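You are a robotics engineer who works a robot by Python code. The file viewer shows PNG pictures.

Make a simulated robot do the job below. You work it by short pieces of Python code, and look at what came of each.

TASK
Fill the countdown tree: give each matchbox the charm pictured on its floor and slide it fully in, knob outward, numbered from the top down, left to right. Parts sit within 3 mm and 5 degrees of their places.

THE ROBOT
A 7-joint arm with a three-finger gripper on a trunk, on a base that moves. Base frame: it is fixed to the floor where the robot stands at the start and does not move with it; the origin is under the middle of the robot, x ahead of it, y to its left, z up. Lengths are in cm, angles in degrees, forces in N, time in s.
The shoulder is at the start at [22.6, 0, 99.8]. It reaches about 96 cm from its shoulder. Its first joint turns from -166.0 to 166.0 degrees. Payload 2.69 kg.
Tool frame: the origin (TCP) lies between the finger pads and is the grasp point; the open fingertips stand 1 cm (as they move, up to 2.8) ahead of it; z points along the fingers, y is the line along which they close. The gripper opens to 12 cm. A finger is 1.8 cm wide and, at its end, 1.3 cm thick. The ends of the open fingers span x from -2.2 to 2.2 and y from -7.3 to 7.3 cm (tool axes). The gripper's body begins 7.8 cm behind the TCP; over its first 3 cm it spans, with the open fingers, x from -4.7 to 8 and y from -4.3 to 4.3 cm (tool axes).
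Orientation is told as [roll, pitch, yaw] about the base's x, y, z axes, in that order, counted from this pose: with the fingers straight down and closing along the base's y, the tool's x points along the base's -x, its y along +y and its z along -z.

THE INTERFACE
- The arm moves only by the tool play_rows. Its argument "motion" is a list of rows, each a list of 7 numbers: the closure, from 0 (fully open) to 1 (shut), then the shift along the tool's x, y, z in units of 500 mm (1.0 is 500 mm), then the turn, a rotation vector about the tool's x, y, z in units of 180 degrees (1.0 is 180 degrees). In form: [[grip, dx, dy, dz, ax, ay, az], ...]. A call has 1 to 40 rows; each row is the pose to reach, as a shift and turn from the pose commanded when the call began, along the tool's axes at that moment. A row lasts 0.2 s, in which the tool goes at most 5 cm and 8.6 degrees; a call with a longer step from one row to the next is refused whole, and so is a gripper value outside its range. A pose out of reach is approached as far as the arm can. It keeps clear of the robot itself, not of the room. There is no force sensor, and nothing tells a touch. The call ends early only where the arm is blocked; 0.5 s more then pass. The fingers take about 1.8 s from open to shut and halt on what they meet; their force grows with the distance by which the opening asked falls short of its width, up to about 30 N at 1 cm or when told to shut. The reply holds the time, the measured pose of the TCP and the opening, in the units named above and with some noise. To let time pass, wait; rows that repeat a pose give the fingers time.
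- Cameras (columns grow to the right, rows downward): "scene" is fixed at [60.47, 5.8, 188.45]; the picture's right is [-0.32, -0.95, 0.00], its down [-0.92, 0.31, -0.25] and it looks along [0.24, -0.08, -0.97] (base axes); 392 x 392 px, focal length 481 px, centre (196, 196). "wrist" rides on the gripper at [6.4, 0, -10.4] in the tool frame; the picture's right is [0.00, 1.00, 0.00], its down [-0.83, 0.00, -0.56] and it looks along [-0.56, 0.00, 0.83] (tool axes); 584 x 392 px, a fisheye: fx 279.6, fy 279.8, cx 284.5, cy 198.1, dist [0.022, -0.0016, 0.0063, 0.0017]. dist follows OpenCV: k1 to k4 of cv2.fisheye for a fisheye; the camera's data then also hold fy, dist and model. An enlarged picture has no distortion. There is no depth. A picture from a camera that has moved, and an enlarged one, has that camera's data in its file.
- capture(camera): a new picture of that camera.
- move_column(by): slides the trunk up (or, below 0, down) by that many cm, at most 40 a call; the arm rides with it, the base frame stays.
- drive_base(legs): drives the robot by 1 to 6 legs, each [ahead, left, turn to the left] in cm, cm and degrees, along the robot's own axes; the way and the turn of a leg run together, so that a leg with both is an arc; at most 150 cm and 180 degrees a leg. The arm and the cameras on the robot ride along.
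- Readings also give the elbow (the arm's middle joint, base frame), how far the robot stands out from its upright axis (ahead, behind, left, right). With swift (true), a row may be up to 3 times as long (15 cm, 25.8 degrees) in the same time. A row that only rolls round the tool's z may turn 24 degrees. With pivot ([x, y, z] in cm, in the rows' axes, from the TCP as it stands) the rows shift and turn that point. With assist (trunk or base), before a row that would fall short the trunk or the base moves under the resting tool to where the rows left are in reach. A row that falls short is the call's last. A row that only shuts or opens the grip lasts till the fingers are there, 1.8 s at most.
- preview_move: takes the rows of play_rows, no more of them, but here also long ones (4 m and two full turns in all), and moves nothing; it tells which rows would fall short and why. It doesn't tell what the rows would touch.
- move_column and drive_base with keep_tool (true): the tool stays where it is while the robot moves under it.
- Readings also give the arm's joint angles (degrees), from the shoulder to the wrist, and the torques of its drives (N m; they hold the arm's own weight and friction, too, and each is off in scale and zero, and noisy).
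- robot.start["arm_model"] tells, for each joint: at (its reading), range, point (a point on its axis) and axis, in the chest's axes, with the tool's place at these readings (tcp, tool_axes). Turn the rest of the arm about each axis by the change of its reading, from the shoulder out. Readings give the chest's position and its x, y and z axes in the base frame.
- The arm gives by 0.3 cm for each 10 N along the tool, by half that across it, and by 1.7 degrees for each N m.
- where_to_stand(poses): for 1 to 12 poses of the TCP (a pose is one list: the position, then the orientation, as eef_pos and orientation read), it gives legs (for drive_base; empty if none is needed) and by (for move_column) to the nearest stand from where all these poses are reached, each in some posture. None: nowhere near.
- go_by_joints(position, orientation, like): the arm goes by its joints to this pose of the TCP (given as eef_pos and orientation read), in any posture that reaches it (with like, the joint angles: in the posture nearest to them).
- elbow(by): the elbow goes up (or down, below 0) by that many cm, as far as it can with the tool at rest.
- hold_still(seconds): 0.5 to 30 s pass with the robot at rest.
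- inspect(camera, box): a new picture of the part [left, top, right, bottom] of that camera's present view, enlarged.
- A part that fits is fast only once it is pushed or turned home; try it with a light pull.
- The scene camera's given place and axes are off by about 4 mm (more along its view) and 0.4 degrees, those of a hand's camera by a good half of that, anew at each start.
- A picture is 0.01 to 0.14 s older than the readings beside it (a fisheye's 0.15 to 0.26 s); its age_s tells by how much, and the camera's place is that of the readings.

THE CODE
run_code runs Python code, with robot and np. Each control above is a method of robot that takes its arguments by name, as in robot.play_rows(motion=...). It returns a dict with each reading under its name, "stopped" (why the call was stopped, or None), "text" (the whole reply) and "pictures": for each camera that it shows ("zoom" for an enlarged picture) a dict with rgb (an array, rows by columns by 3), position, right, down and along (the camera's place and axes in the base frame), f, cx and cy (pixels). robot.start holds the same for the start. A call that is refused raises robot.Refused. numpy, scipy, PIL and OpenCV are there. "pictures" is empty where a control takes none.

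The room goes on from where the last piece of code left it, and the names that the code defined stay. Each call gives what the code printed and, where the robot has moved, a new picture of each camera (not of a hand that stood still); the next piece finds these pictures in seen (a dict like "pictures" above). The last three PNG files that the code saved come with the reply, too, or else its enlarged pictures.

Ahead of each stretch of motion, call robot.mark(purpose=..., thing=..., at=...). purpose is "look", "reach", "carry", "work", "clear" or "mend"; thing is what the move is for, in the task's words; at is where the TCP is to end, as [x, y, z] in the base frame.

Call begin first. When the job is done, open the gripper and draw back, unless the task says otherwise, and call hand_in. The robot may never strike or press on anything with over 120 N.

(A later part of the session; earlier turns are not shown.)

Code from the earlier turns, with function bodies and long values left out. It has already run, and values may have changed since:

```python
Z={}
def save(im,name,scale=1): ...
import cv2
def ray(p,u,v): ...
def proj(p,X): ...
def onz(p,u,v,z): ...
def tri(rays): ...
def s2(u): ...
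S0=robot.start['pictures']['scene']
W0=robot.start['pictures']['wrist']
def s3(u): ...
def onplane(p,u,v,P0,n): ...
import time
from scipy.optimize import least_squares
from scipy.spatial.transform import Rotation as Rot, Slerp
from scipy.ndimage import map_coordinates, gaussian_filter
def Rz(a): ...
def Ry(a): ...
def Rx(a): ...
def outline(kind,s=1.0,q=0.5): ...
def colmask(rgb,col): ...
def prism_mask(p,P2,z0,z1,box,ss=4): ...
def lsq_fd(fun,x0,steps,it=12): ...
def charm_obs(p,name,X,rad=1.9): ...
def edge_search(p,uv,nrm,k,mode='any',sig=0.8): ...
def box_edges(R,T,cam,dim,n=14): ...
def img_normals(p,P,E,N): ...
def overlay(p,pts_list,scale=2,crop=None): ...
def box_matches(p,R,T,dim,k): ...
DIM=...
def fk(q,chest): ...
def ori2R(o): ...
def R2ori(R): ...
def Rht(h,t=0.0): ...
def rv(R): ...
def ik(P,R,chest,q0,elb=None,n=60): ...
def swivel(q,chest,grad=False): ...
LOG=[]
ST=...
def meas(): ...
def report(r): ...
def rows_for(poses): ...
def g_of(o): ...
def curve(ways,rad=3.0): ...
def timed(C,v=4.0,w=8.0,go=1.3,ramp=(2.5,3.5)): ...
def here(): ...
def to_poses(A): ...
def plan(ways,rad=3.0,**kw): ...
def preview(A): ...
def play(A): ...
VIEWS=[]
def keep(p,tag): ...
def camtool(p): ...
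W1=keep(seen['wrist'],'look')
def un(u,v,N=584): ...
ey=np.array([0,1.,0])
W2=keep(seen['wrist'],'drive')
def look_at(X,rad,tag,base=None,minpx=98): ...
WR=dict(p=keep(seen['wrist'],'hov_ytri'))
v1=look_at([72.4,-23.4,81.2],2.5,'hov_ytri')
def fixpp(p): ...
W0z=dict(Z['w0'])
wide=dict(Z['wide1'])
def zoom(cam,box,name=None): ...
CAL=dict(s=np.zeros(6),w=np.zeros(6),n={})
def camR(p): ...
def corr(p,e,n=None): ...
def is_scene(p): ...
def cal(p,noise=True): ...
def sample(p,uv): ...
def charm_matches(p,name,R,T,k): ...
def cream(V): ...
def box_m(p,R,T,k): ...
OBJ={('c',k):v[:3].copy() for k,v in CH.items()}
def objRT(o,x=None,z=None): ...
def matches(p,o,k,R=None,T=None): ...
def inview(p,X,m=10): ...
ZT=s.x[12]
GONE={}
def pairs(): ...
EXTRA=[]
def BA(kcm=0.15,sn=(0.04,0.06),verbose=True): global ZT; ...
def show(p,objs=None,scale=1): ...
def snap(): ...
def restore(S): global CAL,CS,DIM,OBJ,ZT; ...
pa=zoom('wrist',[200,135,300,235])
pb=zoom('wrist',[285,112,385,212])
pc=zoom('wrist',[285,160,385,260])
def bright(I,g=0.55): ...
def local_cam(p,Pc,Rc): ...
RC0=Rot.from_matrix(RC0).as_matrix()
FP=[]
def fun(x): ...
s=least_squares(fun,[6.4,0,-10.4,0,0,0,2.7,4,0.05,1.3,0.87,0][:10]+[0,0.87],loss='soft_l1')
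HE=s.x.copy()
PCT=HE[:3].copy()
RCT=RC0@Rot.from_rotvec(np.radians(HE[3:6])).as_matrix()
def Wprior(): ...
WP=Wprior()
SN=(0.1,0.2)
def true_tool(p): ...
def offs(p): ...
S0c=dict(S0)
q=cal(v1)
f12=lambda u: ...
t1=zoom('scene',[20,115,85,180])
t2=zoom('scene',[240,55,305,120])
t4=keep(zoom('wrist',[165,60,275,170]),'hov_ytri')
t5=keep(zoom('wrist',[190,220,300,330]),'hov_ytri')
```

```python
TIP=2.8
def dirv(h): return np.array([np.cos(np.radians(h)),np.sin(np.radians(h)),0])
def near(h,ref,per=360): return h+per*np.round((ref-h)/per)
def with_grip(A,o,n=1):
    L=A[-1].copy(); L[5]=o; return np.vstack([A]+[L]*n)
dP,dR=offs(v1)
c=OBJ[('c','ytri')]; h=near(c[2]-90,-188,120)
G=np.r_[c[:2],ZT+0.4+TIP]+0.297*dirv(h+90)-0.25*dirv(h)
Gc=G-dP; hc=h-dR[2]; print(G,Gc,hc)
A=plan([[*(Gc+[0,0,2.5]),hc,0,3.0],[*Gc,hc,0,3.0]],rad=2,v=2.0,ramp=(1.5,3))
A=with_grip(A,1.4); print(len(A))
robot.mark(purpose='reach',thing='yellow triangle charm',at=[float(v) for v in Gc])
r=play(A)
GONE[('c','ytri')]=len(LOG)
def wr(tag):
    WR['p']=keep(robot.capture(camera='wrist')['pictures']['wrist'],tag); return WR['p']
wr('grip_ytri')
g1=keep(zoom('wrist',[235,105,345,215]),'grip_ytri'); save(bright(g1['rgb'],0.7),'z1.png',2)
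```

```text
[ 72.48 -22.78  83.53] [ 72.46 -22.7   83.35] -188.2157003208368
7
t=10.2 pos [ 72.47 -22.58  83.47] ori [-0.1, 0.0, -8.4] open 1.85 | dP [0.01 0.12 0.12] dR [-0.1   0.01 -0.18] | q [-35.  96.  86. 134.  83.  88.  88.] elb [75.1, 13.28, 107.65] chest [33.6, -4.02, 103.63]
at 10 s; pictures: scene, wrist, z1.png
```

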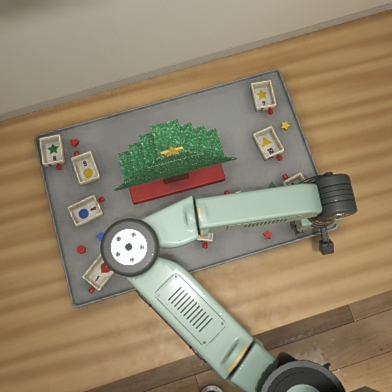

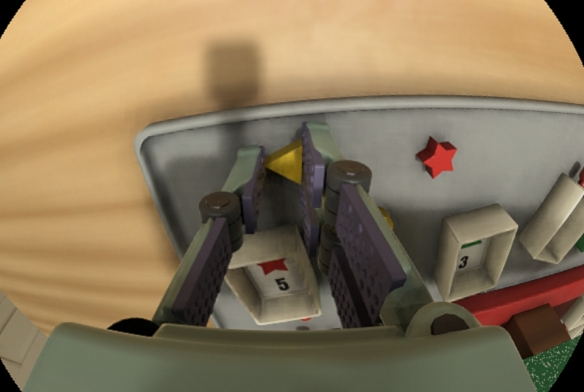

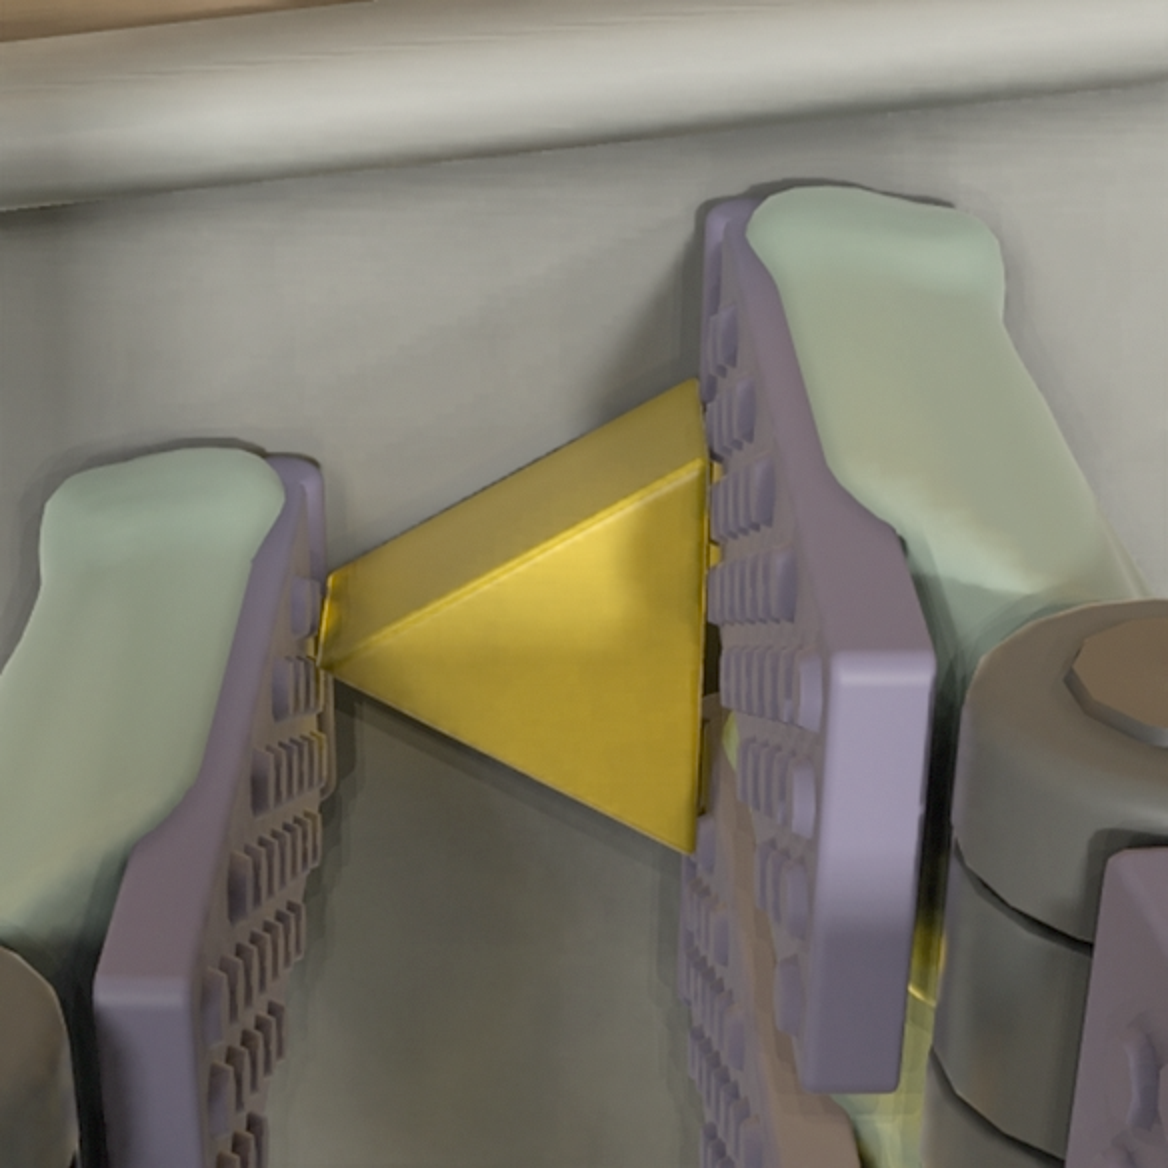

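```python
def toolcam(p):
    if '_g' not in p: p['_g']=gaussian_filter(p['rgb'].astype(np.float32),(0.8,0.8,0))
    return local_cam(p,PCT,RCT)
def fit_obj(qs,o,R,T,sig,ks=(0.25,0.15,0.08,0.05),mf=None):
    """pose of o seen by cameras qs; sig: prior sd of the 3 shifts (cm) and 3 turns (deg) in the object's axes"""
    sig=np.array(sig,float); x=np.zeros(6)
    def RT(x): return R@Rot.from_rotvec(np.radians(x[3:])).as_matrix(),T+R@x[:3]
    for kc in ks:
        Rc,Tc=RT(x); Ms=[]
        for q in qs:
            sc=q['f']/((Tc-q['position'])@q['along']); k=int(np.clip(kc*sc,2,25))
            Pl,Q,nr,ok=(mf(q,Rc,Tc,k) if mf else matches(q,o,k,Rc,Tc)); Ms.append((q,Pl[ok],Q[ok],nr[ok],np.hypot(0.35,0.008*sc)))
        def fun(x):
            Rc,Tc=RT(x); return np.r_[np.concatenate([np.sum((proj(q,Pl@Rc.T+Tc)-Q)*nr,1)/sg for q,Pl,Q,nr,sg in Ms])]
        for it in range(8):
            r=fun(x); J=np.stack([(fun(x+1e-4*np.eye(6)[i])-r)/1e-4 for i in range(6)],1)
            w=1/(1+(r/max(1.5,2*np.median(np.abs(r))))**2)/3
            Hs=J.T@(J*w[:,None])+np.diag(1/sig**2); x=x-np.linalg.solve(Hs,J.T@(w*r)+x/sig**2)
    Rc,Tc=RT(x); r=fun(x)
    return Rc,Tc,dict(x=x,sd=np.sqrt(np.diag(np.linalg.inv(Hs))),n=len(r),res=np.median(np.abs(r)),Ms=Ms)
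def show_fit(R,T,info,scale=2,g=0.7):
    out=[]
    for q,Pl,Q,nr,sg in info['Ms']:
        q2=dict(q); q2['rgb']=bright(q['rgb'],g); out.append(overlay(q2,[proj(q,Pl@R.T+T)],scale))
    return np.hstack(out)
Rg=Rht(h,0); Ro,To=objRT(('c','ytri'))
Rt,Tt,info=fit_obj([toolcam(g1)],('c','ytri'),Rg.T@Ro,Rg.T@(To-G),[.3,.3,.3,.3,.3,5])
print(Tt,info['x'],info['sd'],info['n'],info['res'])
save(show_fit(Rt,Tt,info,1.5),'z1.png')
HELD=dict(R=Rt,T=Tt)
```

```text
[0.31 0.31 2.85] [-0.04  0.04  0.35 -0.01  0.02  0.17] [0.03 0.02 0.08 0.3  0.3  0.66] 16 0.10919802588474073
at 10 s; pictures: z1.png
```

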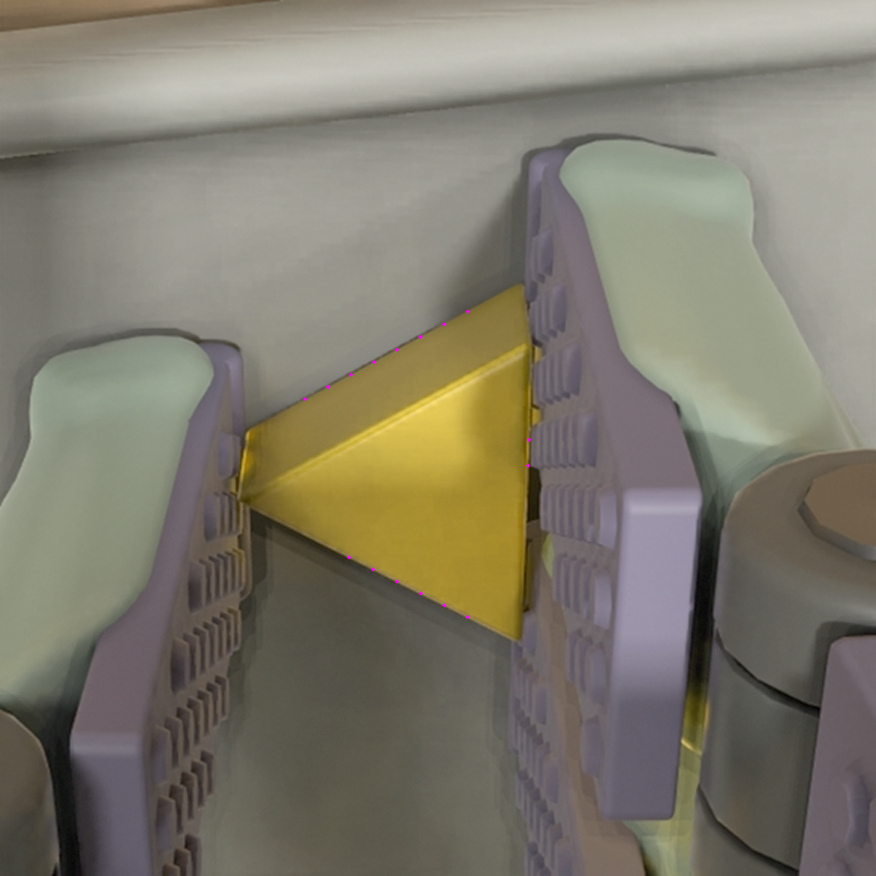

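```python
look_at([73,-14.4,81],2.5,'grip_ytri'); look_at([80.8,-10.2,82],5,'grip_ytri')
def release_pose(b,h,Tt,gap=0.3):
    R,T=objRT(('b',b)); X=T+R@[-0.85,0,0]; o=Rht(h)@np.r_[Tt[:2],0]
    return np.r_[(X-o)[:2],ZT+DIM['H']+gap+TIP]
hr=near(OBJ[('b',10)][2]+180-90,-200,120)
Pr=release_pose(10,hr,Tt,0.4)-dP; print(Pr,hr)
o=here()[5]; P=ST['P']
A=plan([[P[0],P[1],P[2]+5.5,ST['h'],0,o],[Pr[0]-2,Pr[1],P[2]+5.5,hr-dR[2],0,o],[*Pr,hr-dR[2],0,o]],rad=[3,4],v=3.6)
print(len(A),preview(A))
robot.mark(purpose='carry',thing='yellow triangle charm to matchbox 10',at=[float(v) for v in Pr])
r=play(A)
wr('rel10'); g2=keep(zoom('wrist',[205,90,375,260]),'rel10'); save(bright(g2['rgb'],0.7),'z1.png',2)
```

```text
[ 94.21 -22.32  86.  ] -204.11405560084938
11 every row is in reach
t=12.9 pos [ 94.18 -22.58  86.14] ori [0.1, -0.2, -23.8] open 1.85 | dP [-0.03 -0.26  0.14] dR [ 0.01 -0.22 -0.17] | q [-27.  95.  85.  94.  85.  94. 136.] elb [76.91, 9.0, 106.75] chest [33.66, -3.96, 103.37]
at 13 s; pictures: scene, wrist, z1.png
```

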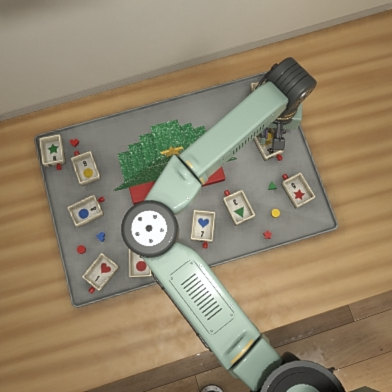

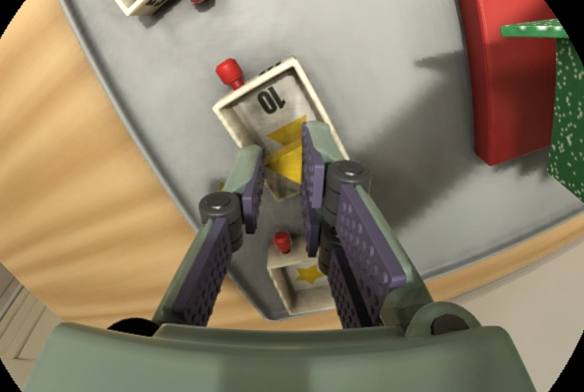

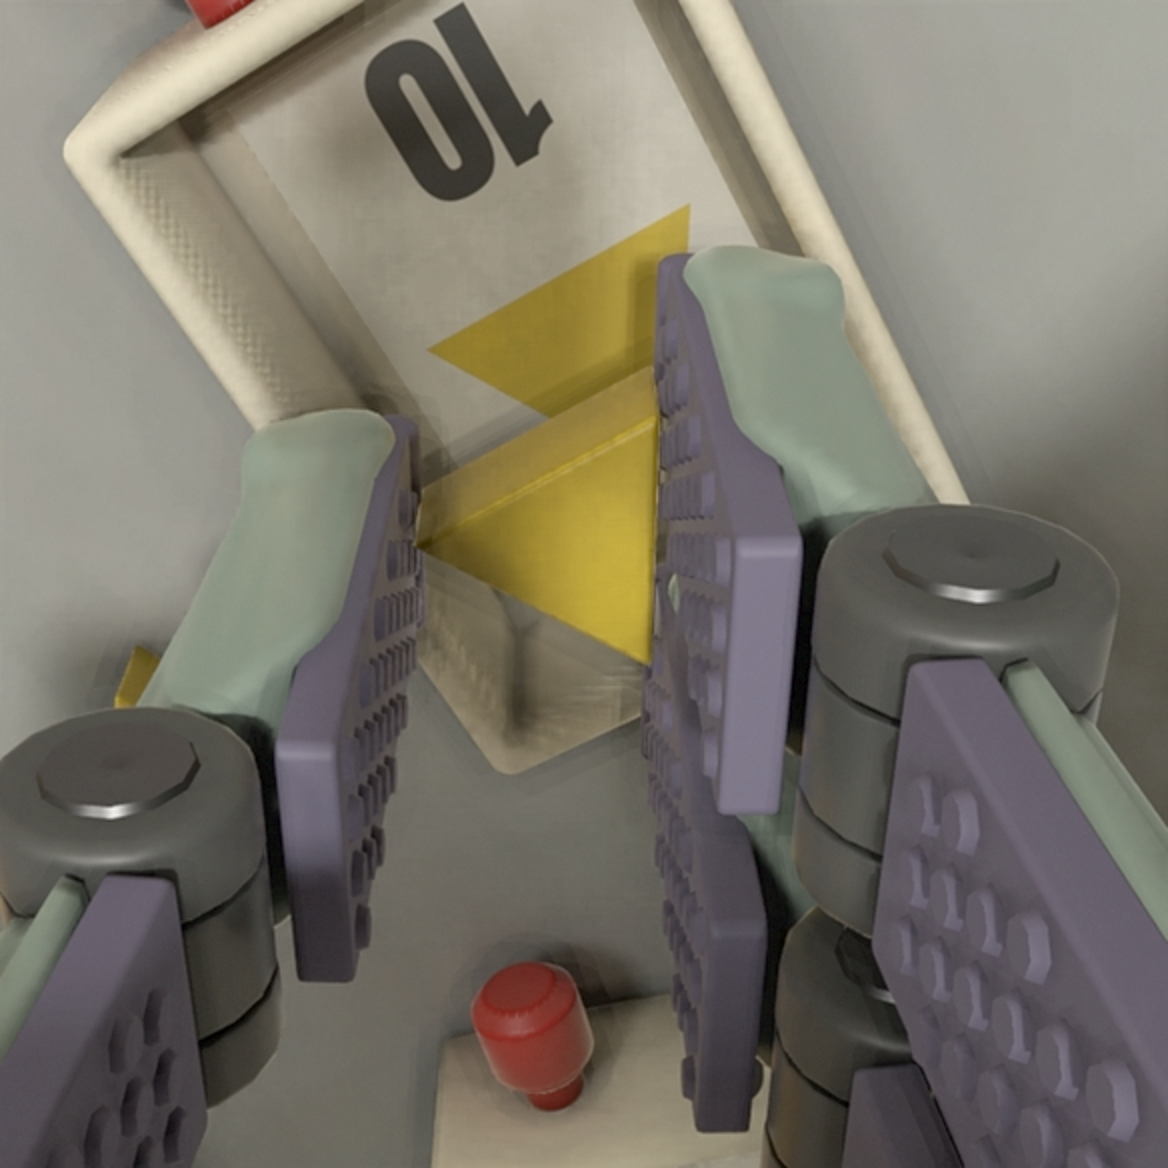

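```python
look_at([93,-22,82],4.6,'rel10'); tr=keep(zoom('wrist',[440,0,584,190]),'rel10'); look_at([105,-25,82],4.5,'rel10')
t0=time.time()
for k in (0.3,0.15,0.1): Ms=BA(k,sn=SN,verbose=k==0.1)
print(time.time()-t0,CAL['n']); print(offs(g2))
Pt,Rtl=true_tool(g2); R,T=objRT(('b',10))
print('charm in box frame',R.T@(Pt+Rtl@Tt-T),'tips over rim',Pt[2]-TIP-ZT-DIM['H'])
save(np.hstack([show(VIEWS[-3],scale=1.3),cv2.resize(tr['rgb'],None,fx=1.3,fy=1.3)]),'z1.png')
```

```text
82 med res px 0.28 S [-0.22  0.25 -0.26 -0.08 -0.39  0.31] W [ 0.14 -0.28  0.05 -0.02 -0.33  0.12] sdW [0.03 0.04 0.04 0.07 0.07 0.06] ZT 80.41+-0.08 bias [ 0.03 -0.29] {'L': 6.557, 'W': 4.768, 'H': 2.634, 't': 0.189, 'r': 0.08, 'star': 1.076, 'tri': 1.189, 'disc': 0.906, 'heart': 1.018, 'q': 0.58, 'th': 1.095}
9.679835796356201 {0: array([-0.08, -0.08,  0.12,  0.15,  0.14,  0.11]), 2: array([ 0.  ,  0.02, -0.15,  0.4 , -0.04,  0.17]), 3: array([ 0.02, -0.03,  0.02,  0.08, -0.09, -0.09]), 4: array([ 0.08,  0.13, -0.1 , -0.31, -0.29,  0.08]), 5: array([-0.06,  0.04,  0.06,  0.02, -0.  , -0.09]), 6: array([ 0.03,  0.01, -0.01, -0.03,  0.05, -0.04])}
(array([-0.08, -0.37,  0.2 ]), array([ 0.19, -0.17, -0.13]))
charm in box frame [-0.85  0.29  2.93] tips over rim 0.34533047758105484
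at 13 s; pictures: z1.png
```

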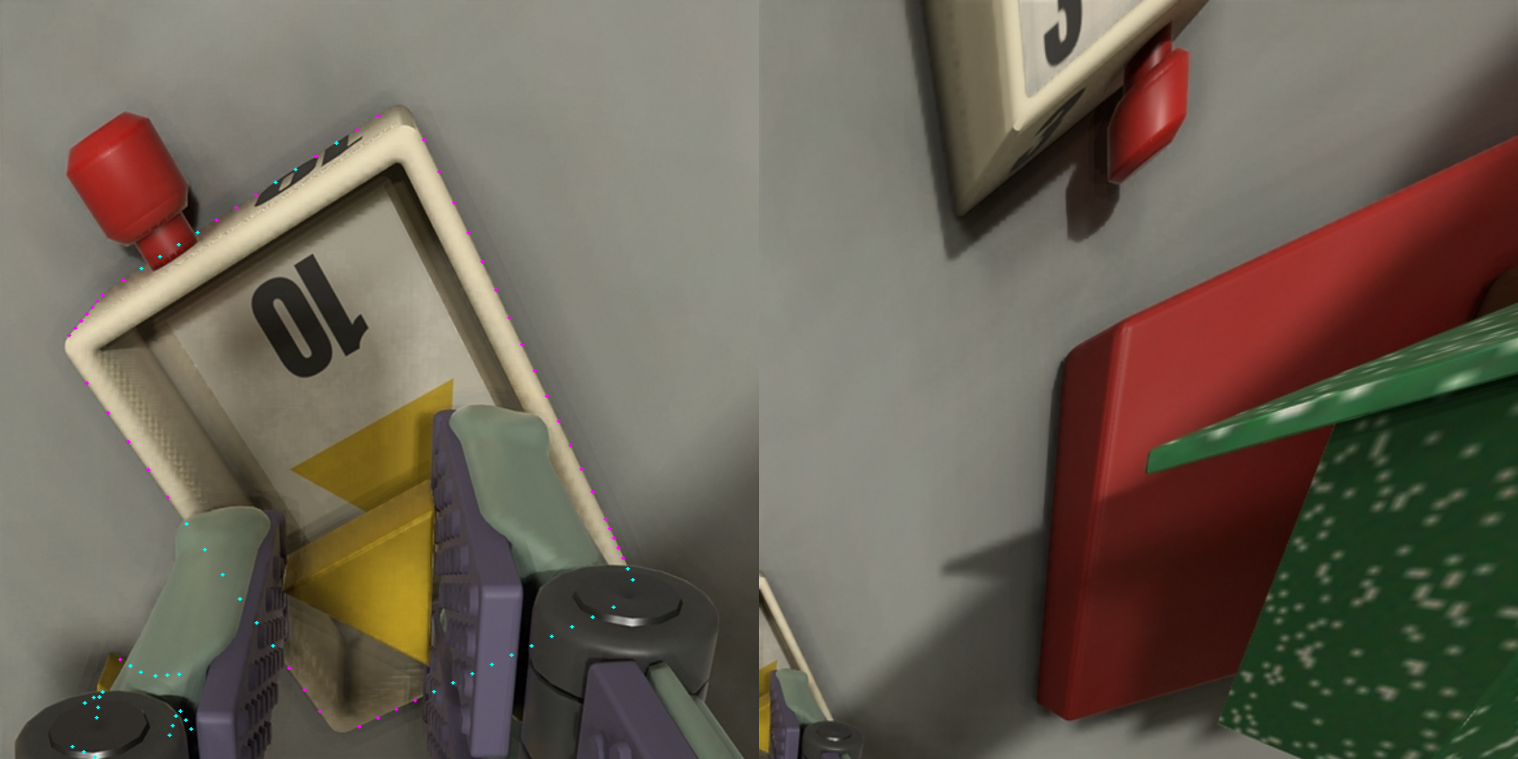

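```python
for k_ in ('f','g','h'): fixpp(Z[k_])
T1=cal(VIEWS[3]); T2=cal(VIEWS[5]); Fz=cal(Z['f']); Gz=cal(Z['g'])
def R1(u,v): return ray(T1,*un(u,v))
def R2(u,v): return ray(T2,*un(u,v))
def RF(u,v): return ray(Fz,s2(u-784),s2(v))
TP={'tipL':[R1(206,608),R2(144,1006),RF(806,549)],'tipR':[R1(1080,646),RF(1550,355)],'star':[R1(607,116),R2(580,442)],
'r1L':[R2(700,365),RF(1029,157)],'r1R':[R1(755,144),R2(883,373),RF(1190,117)],'r2R':[R1(837,235),R2(984,475),RF(1273,136)],'r3R':[R1(917,325),R2(1081,573),RF(1351,154)],'r4R':[R1(997,413),RF(1423,171)],
'baseL':[R1(277,808),RF(927,618)],'baseR':[R1(979,845),RF(1477,473)]}
for k_,v in TP.items():
    X,e=tri(v); print(k_,X,np.round(e,2))
q=cal(tr); f13=lambda u:(u+0.5)/1.3-0.5
print('base corners',[onz(q,f13(u-759),f13(v),ZT) for u,v in [(1062,360),(1038,703)]],[onz(q,f13(u-759),f13(v),ZT+1.6) for u,v in [(1120,325),(1068,719)]])
print('row4 front low corner',onplane(q,f13(1219-759),f13(722),[97.3,-9.9,0],ey))
w=cal(wide); print('wall',[onz(w,*un(u,v),ZT-0.3) for u,v in [(400,685),(650,687)]],[onz(cal(S0c),s3(u),s3(v),ZT-0.3) for u,v in [(0,365),(600,192)]], [onz(T2,*un(u,v),ZT-0.3) for u,v in [(10,395),(550,403),(1150,412)]])
print('tray',[onz(cal(S0c),s3(u),s3(v),ZT+0.6) for u,v in [(103,408),(839,206),(1016,684),(221,924)]])
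```

```text
tipL [91.92 15.1  87.59] [0.03 0.06 0.04]
tipR [ 90.17 -12.78  87.71] [0.01 0.01]
star [ 91.27   1.17 104.69] [0.04 0.04]
r1L [ 98.03   3.41 100.93] [0.06 0.06]
r1R [ 97.72  -1.99 100.88] [0.02 0.02 0.04]
r2R [97.57 -4.73 97.57] [0.02 0.02 0.03]
r3R [97.42 -7.48 94.25] [0.03 0.02 0.04]
r4R [ 97.3  -10.26  90.86] [0.01 0.01]
baseL [89.43 12.02 82.66] [0.03 0.03]
baseR [88.18 -9.59 82.51] [0.08 0.08]
base corners [array([88.21, -9.61, 80.41]), array([100.09, -10.14,  80.41])] [array([88.12, -9.3 , 82.01]), array([100.25,  -9.92,  82.01])]
row4 front low corner [97.51 -9.9  87.38]
wall [array([118.81,  38.23,  80.11]), array([117.7 , -27.5 ,  80.11])] [array([120.02,  37.08,  80.11]), array([118.94, -13.99,  80.11])] [array([120.31,  59.32,  80.11]), array([119.7 ,  28.33,  80.11]), array([119.03,  -5.64,  80.11])]
tray [array([113.24,  29.86,  81.01]), array([110.82, -32.06,  81.01]), array([ 69.16, -30.2 ,  81.01]), array([71.41, 31.39, 81.01])]
at 13 s; pictures: none, as the robot has not moved
```

```python
TREE=dict(o=np.array([97.88,0.70,100.9]),yaw=-3.3,pw=5.48,ph=3.33,D=6.8)
SLOT={1:(0,0),2:(1,-.5),3:(1,.5),4:(2,-1),5:(2,0),6:(2,1),7:(3,-1.5),8:(3,-.5),9:(3,.5),10:(3,1.5)}
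def tree_pt(a,b,z): return TREE['o']+Rz(TREE['yaw'])@np.array([a,b,z],float)
def slot_c(b): r,c=SLOT[b]; return tree_pt(0,c*TREE['pw'],-(r+0.5)*TREE['ph'])
PLACED=set(); REMOVED={('c','ytri')}
def obstacles(skip=()):
    O=[]; Rt_=Rz(TREE['yaw']); pw,ph=TREE['pw'],TREE['ph']
    for r in range(4):
        O.append(('row%d'%(r+1),Rt_,tree_pt(-3.4,0,-(r+.5)*ph),[3.4,(r+1)*pw/2,ph/2]))
        for j in range(3): O.append(('panel',Rt_,tree_pt(-6.65,0,-(r+(j+.5)/3)*ph),[0.25,pw/2+(r+(j+1)/3)*2.82,ph/6]))
    O.append(('star',Rt_,tree_pt(-6.5,0,1.9),[0.3,2.1,1.9])); O.append(('base',Rt_,tree_pt(-3.1,0,ZT+1.1-100.9),[6.1,10.9,1.1]))
    for b in PLACED:
        if ('k',b) not in skip: O.append(('knob%d'%b,Rt_,slot_c(b)+Rt_@[0.9,0.9,-0.1],[0.9,0.62,0.62]))
    for o in OBJ:
        if o in REMOVED or o in skip: continue
        R,T=objRT(o)
        if o[0]=='b': O.append((str(o[1]),R,T+[0,0,1.32],[3.28,2.39,1.32])); O.append(('k%d'%o[1],R,T+R@[4.15,0.9,1.32],[0.87,0.62,0.62]))
        else: O.append((o[1],R,T+[0,0,0.55],[0.95,0.95,0.55]))
    Rr=Rz(-2.15); c=np.array([91.16,-0.25,ZT+0.4])
    for s_ in(-1,1): O.append(('rim',Rr,c+Rr@[s_*20.6,0,0],[0.33,31,0.45])); O.append(('rim',Rr,c+Rr@[0,s_*30.62,0],[21,0.33,0.45]))
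    O.append(('wall',Rz(-1.2),np.array([129.1,0,120]),[10,100,60])); O.append(('shelf',np.eye(3),np.array([110,0,150]),[10,100,11]))
    if 'floor' not in skip: O.append(('floor',np.eye(3),np.array([90,0,ZT-5]),[37,75,5]))
    return O
def grid(x,y,z,d=0.6):
    ax=[np.linspace(a,b,max(2,int(np.ceil((b-a)/d))+1)) for a,b in(x,y,z)]
    G_=np.stack(np.meshgrid(*ax,indexing='ij'),-1); m=np.zeros(G_.shape[:3],bool); m[[0,-1]]=m[:,[0,-1]]=m[:,:,[0,-1]]=True
    return G_[m]
def tipz(o): s=np.clip((o/2-1.7)/6,-1,1); return 2.82-6*(1-np.sqrt(1-s*s))
_hc={}
def hand_pts(o):
    o=round(o*5)/5
    if o in _hc: return _hc[o]
    z=tipz(o); F=[];K=[]
    for xc,sd in((0,-1),(1.3,1),(-1.3,1)):
        f=grid((xc-.9,xc+.9),(o/2,o/2+1.3),(z-4.6,z)); k=grid((xc-1.15,xc+1.15),(o/2+.5,o/2+2.1),(z-5.8,z-4.2),0.8)
        l=np.vstack([grid((xc-.9,xc+.9),(y-.8,y+.7),(zz,zz+.01),0.9) for y,zz in zip(np.linspace(o/2+1.3,3.0,6),np.linspace(z-5,-8.2,6))])
        F.append(f*[1,sd,1]); K.append(np.vstack([k,l])*[1,sd,1])
    a=np.linspace(0,2*np.pi,16,endpoint=False)
    body=np.vstack([grid((-3.2,3.2),(-4.3,4.3),(-14.5,-7.8),1.0),grid((-4.7,-3),(-1.8,1.8),(-13,-7.8),1.0),grid((-4.7,-3),(-4.3,4.3),(-10.8,-7.8),1.0),grid((3,8.3),(-1.8,1.8),(-14,-8.3),1.2)]+[np.c_[4.8*np.cos(a),4.8*np.sin(a),np.full(16,zz)] for zz in np.linspace(-28,-14.5,7)])
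    _hc[o]=dict(finger=np.vstack(F),link=np.vstack(K),body=body); return _hc[o]
BOXP=np.vstack([grid((-3.28,3.28),(-2.39,2.39),(0,2.64),0.7),grid((3.28,5.0),(0.3,1.5),(0.7,1.95),0.6)])
def sd_obb(P,R,c,h):
    q=np.abs((P-c)@R)-h; return np.linalg.norm(np.maximum(q,0),axis=1)+np.minimum(q.max(1),0)
def check(A,held=None,skip=(),sub=2,arm=True,sw=None,n=6,quiet=False):
    """smallest clearances along the rows"""
    B=np.vstack([here(),A]) if len(A)>1 else np.vstack([A,A]); s=np.linspace(0,len(B)-1,(len(B)-1)*sub+1)
    B=np.stack([np.interp(s,np.arange(len(B)),B[:,j]) for j in range(6)],1); O=obstacles(skip); best={}
    L=ST['last']; q=np.array(L['joint angles']); ch=np.array(L['chest position']); sw=swivel(q,ch) if sw is None else sw; qs=[]
    for i,a in enumerate(B):
        R=Rht(a[3],a[4]); P=a[:3]+ST.get('dP',0); parts={k:v@R.T+P for k,v in hand_pts(a[5]).items()}
        if held is not None: parts['box']=(BOXP@held[0].T+held[1])@R.T+P
        if arm and i%sub==0:
            q,e=ik(P,R,ch,q,sw,n=25); qs.append(np.r_[q,e]); pts,axs=fk(q,ch)[2:]
            parts['arm']=np.vstack([pts[5]-axs[4]*np.linspace(0,36,19)[:,None],pts[3]+axs[3]*np.linspace(-4,4,3)[:,None]])
        for nm,Ro,c,hh in O:
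            for k,Pp in parts.items():
                if k=='arm' and nm=='floor': continue
                d=sd_obb(Pp,Ro,c,np.array(hh)).min()-(5 if k=='arm' else 0)
                if d<best.get((k,nm),(99,))[0]: best[(k,nm)]=(round(float(d),2),round(float(s[i]),1))
    res=sorted(best.items(),key=lambda kv:kv[1])
    if not quiet:
        print('clear:',', '.join('%s-%s %.2f@%g'%(k[0],k[1],*v) for k,v in res[:n]),'| arm',[(k[1],v) for k,v in res if k[0]=='arm'][:2])
        if qs: qs=np.array(qs); print('   q min',np.round(qs.min(0)[:7]),'max',np.round(qs.max(0)[:7]),'ikerr %.2f'%qs[:,7].max(),'sw %.0f'%sw)
    return res
def box_grasp(b,t,a0=2.05,z0=0.8):
    R,T=objRT(('b',b)); h=OBJ[('b',b)][2]; Rg=Rht(h,t); P=T+R@[a0,0,z0]-Rg[:,2]*tipz(4.8)
    return P,h,(Rg.T@R,Rg.T@(T-P))
dP,dR=offs(g2); ST['dP']=dP
Pg,hg,heldn=box_grasp(10,13); hg=near(hg,ST['h']); print(Pg,hg,heldn[1])
P=ST['P']
A=plan([[*(P+[-0.6,0.25,0.6]),ST['h']+6,2,3.6],[*(Pg-dP+[-0.3,0,3.3]),hg-dR[2],13,6.2]],rad=1.0)
print(len(A)); check(A);
```

```text
[ 90.45 -22.35  83.92] -174.09988131929336 [-1.82 -0.    4.02]
8
clear: finger-10 0.40@0, arm-star 1.37@0, finger-k10 2.23@4.5, finger-floor 3.04@0, finger-ystar 3.22@0.5, arm-panel 3.65@0 | arm [('star', (1.37, 0.0)), ('panel', (3.65, 0.0))]
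   q min [-32.  95.  83.  94.  85.  92.  94.] max [-27.  95.  85. 112.  96.  94. 136.] ikerr 0.00 sw 90
at 13 s; pictures: none, as the robot has not moved
```

```python
R,T=objRT(('b',10)); e=R.T@(true_tool(g2)[0]+true_tool(g2)[1]@Tt-T); corrn=R@np.array([-0.85-e[0],-e[1],-0.08])
a0=here(); a0[:3]+=corrn
robot.mark(purpose='carry',thing='yellow triangle charm into matchbox 10',at=[float(v) for v in a0[:3]])
play(with_grip(np.array([a0]),2.8))
P=ST['P']
A=plan([[*(P+[-0.6,0.0,0.7]),ST['h']+6,2,3.8],[*(Pg-dP+[-0.3,0,3.3]),hg-dR[2],13,6.2]],rad=1.0)
robot.mark(purpose='reach',thing='matchbox 10',at=[float(v) for v in Pg])
play(A)
r=robot.elbow(by=12); report(r); print(r['text']); print(swivel(np.array(r['joint angles']),np.array(r['chest position'])))
wr('hov10'); g3=look_at([93,-22,82],4.6,'hov10'); save(bright(g3['rgb'],0.8),'z1.png',1.5)
```

```text
t=13.5 pos [ 94.2  -22.19  86.03] ori [0.1, -0.2, -23.8] open 2.83 | dP [ 0.02 -0.15  0.11] dR [ 0.01 -0.22 -0.17] | q [-28.  95.  85.  95.  85.  94. 136.] elb [77.33, 9.34, 106.65] chest [33.65, -3.96, 103.37] 
t=15.5 pos [ 90.32 -22.07  87.05] ori [-0.1, -13.3, 5.6] open 6.17 | dP [ 0.09 -0.09  0.03] dR [-0.07 -0.31 -0.46] | q [-33.  98.  86. 113.  94.  90.  94.] elb [75.34, 12.4, 108.97] chest [33.66, -3.96, 103.37] 
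t=16.9 pos [ 90.33 -22.07  87.07] ori [-0.1, -13.3, 5.6] open 6.17 | dP [ 0.1  -0.09  0.05] dR [-0.07 -0.31 -0.46] | q [-32. 119. 100. 113.  80.  69.  95.] elb [72.55, 9.67, 120.27] chest [33.66, -3.95, 103.68] 
clock: 16.9
eef_pos: [90.33, -22.07, 87.07]
orientation: [-0.1, -13.3, 5.6]
opening: 6.17
joint angles: [-31.9, 118.7, 99.7, 113.0, 80.1, 69.3, 95.0]
joint torques: [-0.56, 13.93, -8.23, -3.72, 0.19, 0.14, 0.01]
elbow: [72.55, 9.67, 120.27]
trunk travel left (down, up): [-61.3, 0.0]
robot x, y, heading: [21.12, -3.94, 0.1]
stands out: [71.8, 30.6, 30.6, 30.6]
chest position: [33.66, -3.95, 103.68]
chest axes: [[1.0, -0.0019, 0.0], [0.0019, 1.0, 0.0], [0.0, 0.0, 1.0]]
60.86299718219599
at 17 s; pictures: scene, wrist, z1.png
```

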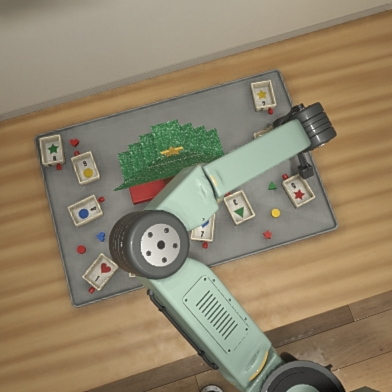

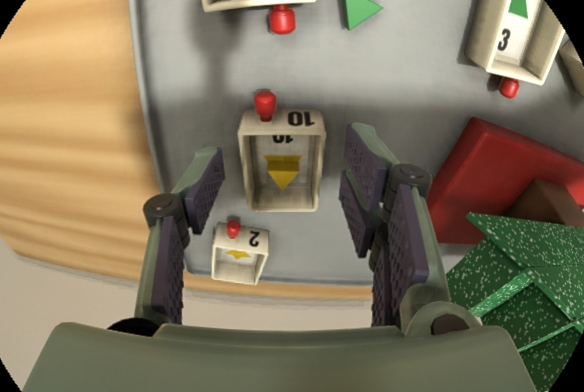

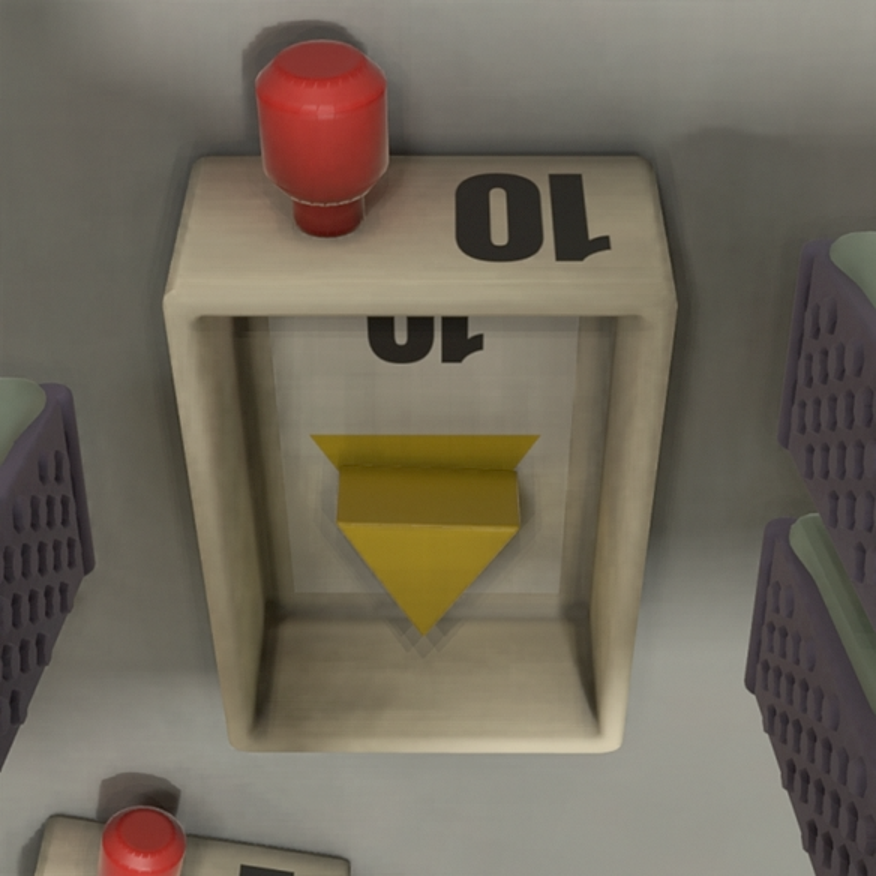

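```python
look_at([105,-25,82],4.5,'hov10'); look_at([82,-10,82],5,'hov10'); look_at([83.3,-21,81],4,'hov10'); tr2=keep(zoom('wrist',[440,190,584,350]),'hov10')
def update(ks=(0.3,0.15,0.1)):
    for k in ks: Ms=BA(k,sn=SN,verbose=k==ks[-1])
    dP,dR=offs(WR['p']); ST['dP']=dP; ST['dR']=dR; print('stop noise',CAL['n'].get(WR['p']['idx']),'offs',dP,dR); return dP,dR
dP,dR=update()
Pg,hg,heldn=box_grasp(10,13); hg=near(hg,ST['h']); print(Pg,hg)
Pt,Rtl=true_tool(g3); R,T=objRT(('b',10))
Rb,Tb,info=fit_obj([toolcam(g3)],('b',10),Rtl.T@R,Rtl.T@(T-Pt),[.3,.3,.3,1,1,2]); print(info['x'],info['sd'],info['n'],info['res'])
save(show_fit(Rb,Tb,info,1.5),'z1.png')
A=plan([[*(Pg-dP),hg-dR[2],13-0.3,6.0]],v=2.0,ramp=(1.5,3)); check(A)
```

```text
88 med res px 0.31 S [-0.29  0.18 -0.19 -0.12 -0.34  0.31] W [ 0.14 -0.29  0.05  0.01 -0.33  0.12] sdW [0.03 0.04 0.04 0.07 0.06 0.06] ZT 80.45+-0.07 bias [-0.05 -0.32] {'L': 6.558, 'W': 4.768, 'H': 2.621, 't': 0.189, 'r': 0.08, 'star': 1.08, 'tri': 1.198, 'disc': 0.891, 'heart': 1.021, 'q': 0.58, 'th': 1.091}
stop noise [ 0.   -0.05  0.1   0.12  0.02  0.03] offs [-0.07 -0.35  0.1 ] [-0.03 -0.08 -0.45]
[ 90.4  -22.36  83.96] -174.00164500070122
[ 0.    0.04 -0.02  0.05 -0.73 -0.29] [0.01 0.01 0.01 0.25 0.22 0.1 ] 61 0.5727326011113092
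clear: finger-floor 0.41@4, finger-10 0.58@2, finger-k10 1.48@2.5, link-10 2.50@4, finger-ystar 2.73@4, link-k10 3.44@4 | arm [('star', (9.35, 4.0)), ('panel', (11.11, 4.0))]
   q min [-31. 116. 100. 113.  80.  67.  93.] max [-30. 119. 104. 113.  83.  70.  94.] ikerr 0.00 sw 61
at 17 s; pictures: z1.png
```

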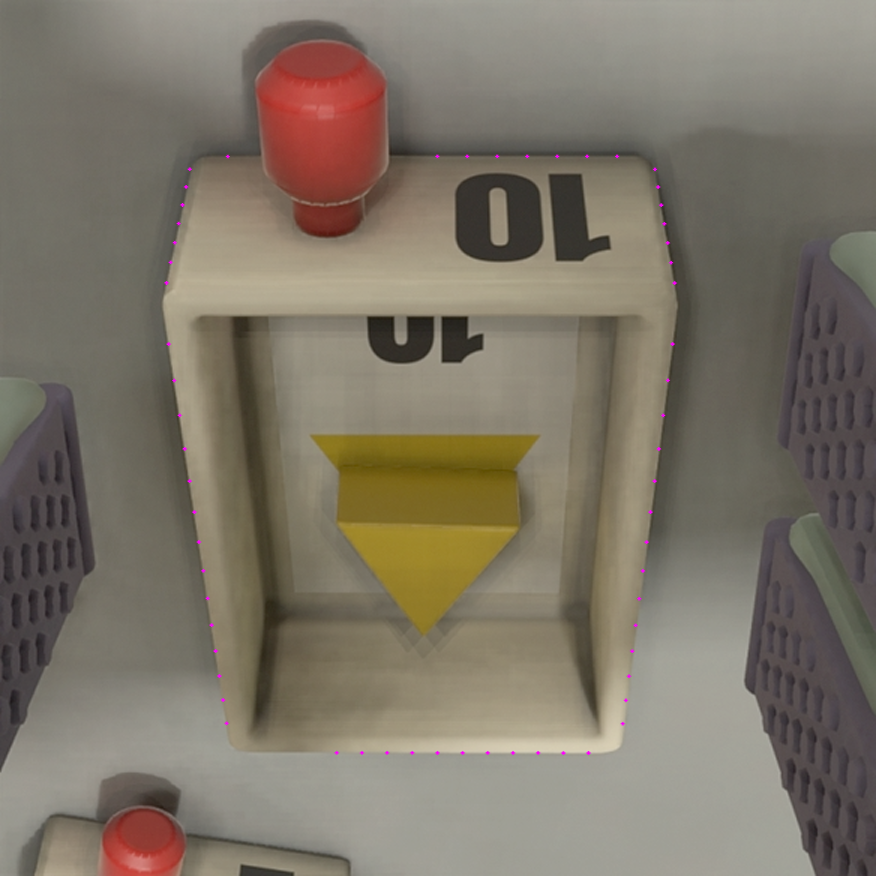

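```python
def quant(A):
    A=A.copy(); prev=here()[5]; fin=A[-1,5]
    for i in range(len(A)):
        o=A[i,5]; rest=A[i:,5]
        if abs(o-fin)<0.35 and np.all(np.abs(rest-fin)<0.35): o=fin
        if abs(o-prev)<0.33: o=prev
        A[i,5]=prev=o
    return A
_play0=play
def play(A): return _play0(quant(np.asarray(A,float)))
A=with_grip(plan([[*(Pg-dP),hg-dR[2],13,6.2]],v=2.0,ramp=(1.5,3)),4.2)
robot.mark(purpose='reach',thing='matchbox 10',at=[float(v) for v in Pg-dP])
play(A); GONE[('b',10)]=len(LOG); REMOVED.add(('b',10))
wr('grip10'); g4=keep(zoom('wrist',[190,85,380,275]),'grip10')
Rb,Tb,info=fit_obj([toolcam(g4)],('b',10),*heldn,[.3,.3,.3,.5,.3,1]); print(info['x'],info['sd'],info['n'],info['res'])
save(show_fit(Rb,Tb,info,2),'z1.png')
```

```text
t=18.6 pos [ 90.34 -22.27  83.93] ori [-0.1, -13.1, 6.2] open 4.79 | dP [-0.13 -0.25  0.07] dR [-0.09 -0.11 -0.27] | q [-32. 110.  98. 113.  88.  74.  92.] elb [74.6, 10.57, 115.47] chest [33.66, -3.97, 103.47] 
[-0.06  0.01 -0.02 -0.17 -0.19 -0.29] [0.02 0.01 0.02 0.23 0.19 0.12] 45 0.46549476522797706
at 19 s; pictures: scene, wrist, z1.png
```

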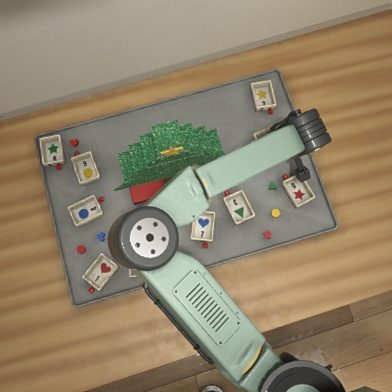

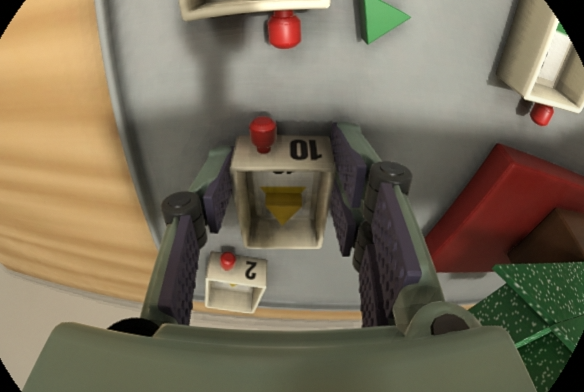

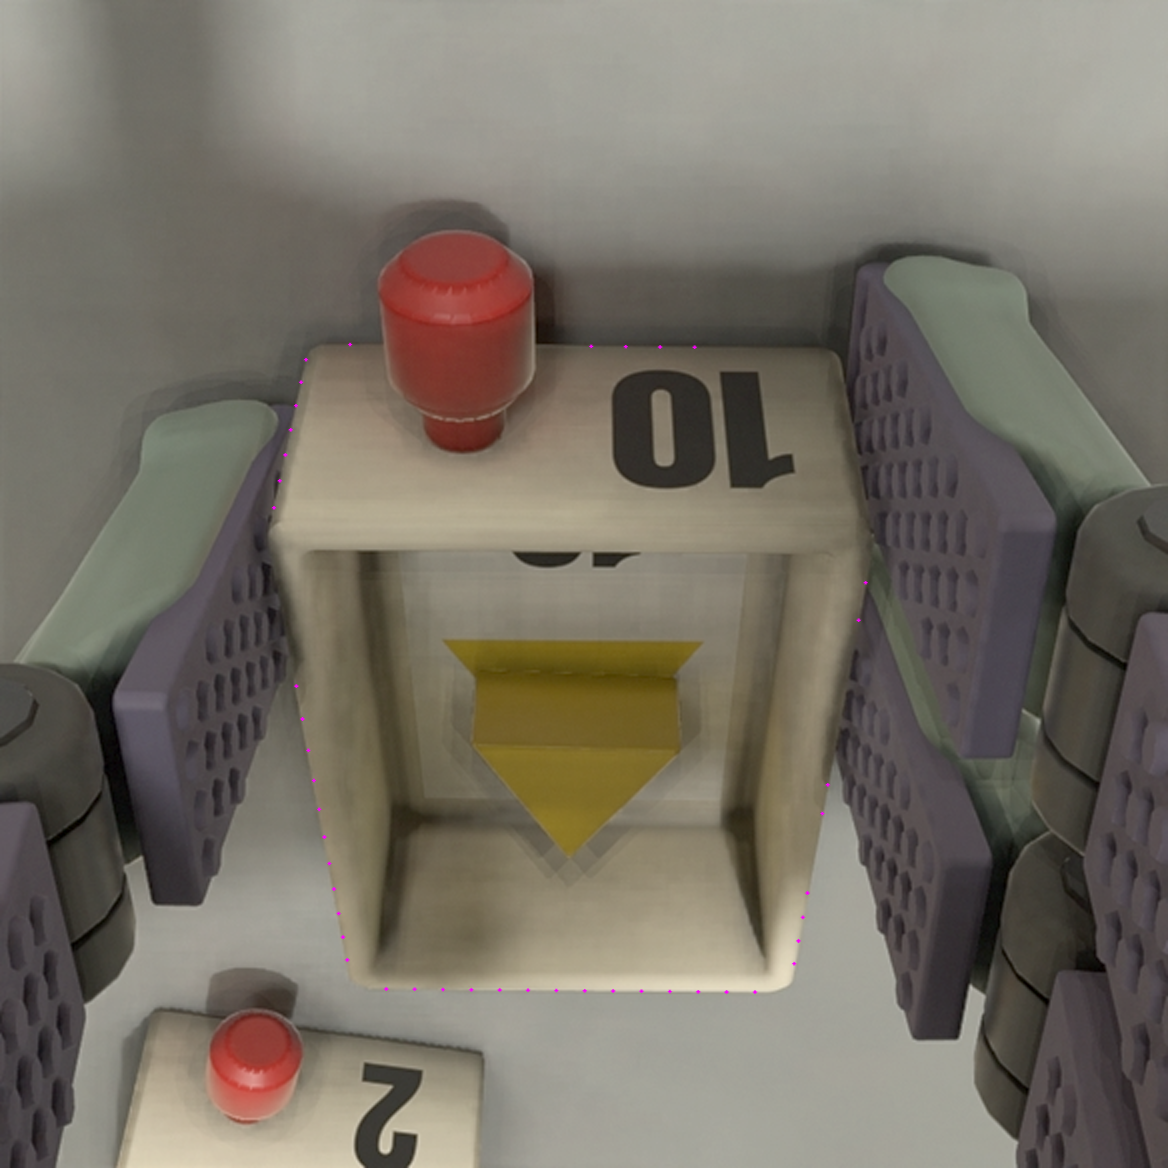

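```python
HELD=(Rb,Tb)
def slot_pose(b,held,gap,t,dz=0.0,db=0.0):
    """TCP pose that puts the held box, level, with its back end gap cm before the face"""
    h=TREE['yaw']; Rg=Rht(h,t); c=slot_c(b)+Rz(h)@[gap,db,dz]
    back=held[1]+held[0]@[-DIM['L']/2,0,DIM['H']/2]
    return c-Rg@back,h
Ps,hs=slot_pose(10,HELD,2.0,13,0.6); print(Ps)
P=ST['P']; o=here()[5]; h0=ST['h']
A=plan([[P[0],P[1],P[2]+5,h0+4,13,o],[99,-22.5,94,-75,13,o],[104.8,-14,95,-20,13,o],[105.6,-4,95,hs,13,o],[*(Ps-dP),hs-dR[2],13,o]],rad=[3,5,5,5],v=3.6)
print(len(A),preview(A)); check(A,HELD,skip=('floor',)); check(A,HELD,skip=('floor',),sw=92);
```

```text
[106.36   8.41  92.07]
29 every row is in reach
clear: body-wall 1.63@29, box-row4 1.66@21.5, box-row3 1.72@23, box-row2 1.87@23.5, box-ystar 2.33@0, arm-wall 2.62@29 | arm [('wall', (2.62, 29.0)), ('star', (6.89, 25.0))]
   q min [-31. 106.  94.  40.  62.  74. -18.] max [-13. 114. 107. 113.  88. 105.  92.] ikerr 0.00 sw 69
clear: body-wall 1.63@29, box-row4 1.66@21.5, box-row3 1.72@23, box-row2 1.87@23.5, box-ystar 2.33@0, arm-wall 2.62@29 | arm [('wall', (2.62, 29.0)), ('star', (3.21, 20.0))]
   q min [-32.  91.  80.  40.  82.  93. -21.] max [-13. 100.  85. 113. 101. 115.  93.] ikerr 0.00 sw 92
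at 19 s; pictures: scene, wrist
```

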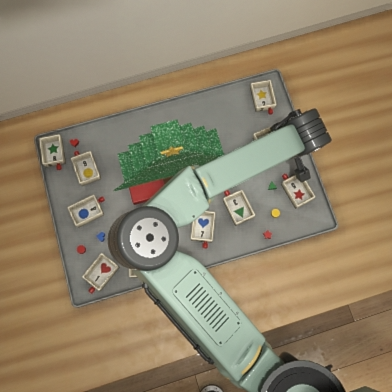

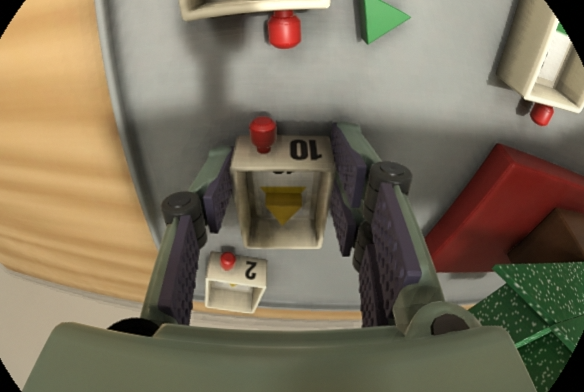

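```python
A=plan([[P[0],P[1],P[2]+5,h0+4,13,o],[99,-22.5,94,-75,13,o],[104.6,-14,95,-20,13,o],[105.4,-5,95,hs+0.3,13,o]],rad=[3,5,5],v=3.6)
robot.mark(purpose='carry',thing='matchbox 10 to its slot',at=[float(v) for v in Ps])
play(A); print(swivel(np.array(ST['last']['joint angles']),np.array(ST['last']['chest position'])))
wr('face1'); f1=keep(zoom('wrist',[60,80,460,392]),'face1'); save(np.rot90(bright(f1['rgb'],0.7),2),'z1.png',2)
sc=zoom('scene',[130,0,300,170]); save(sc['rgb'],'z2.png',2.5)
```

```text
t=24.1 pos [105.32  -5.41  94.94] ori [-0.1, -13.3, 176.8] open 4.79 | dP [-0.08 -0.41 -0.06] dR [ 0.11  0.29 -0.22] | q [-23. 109. 104.  48.  62. 105. -21.] elb [76.56, 6.05, 114.57] chest [33.71, -4.01, 103.52] 
69.45161694644591
at 24 s; pictures: scene, wrist, z1.png, z2.png
```

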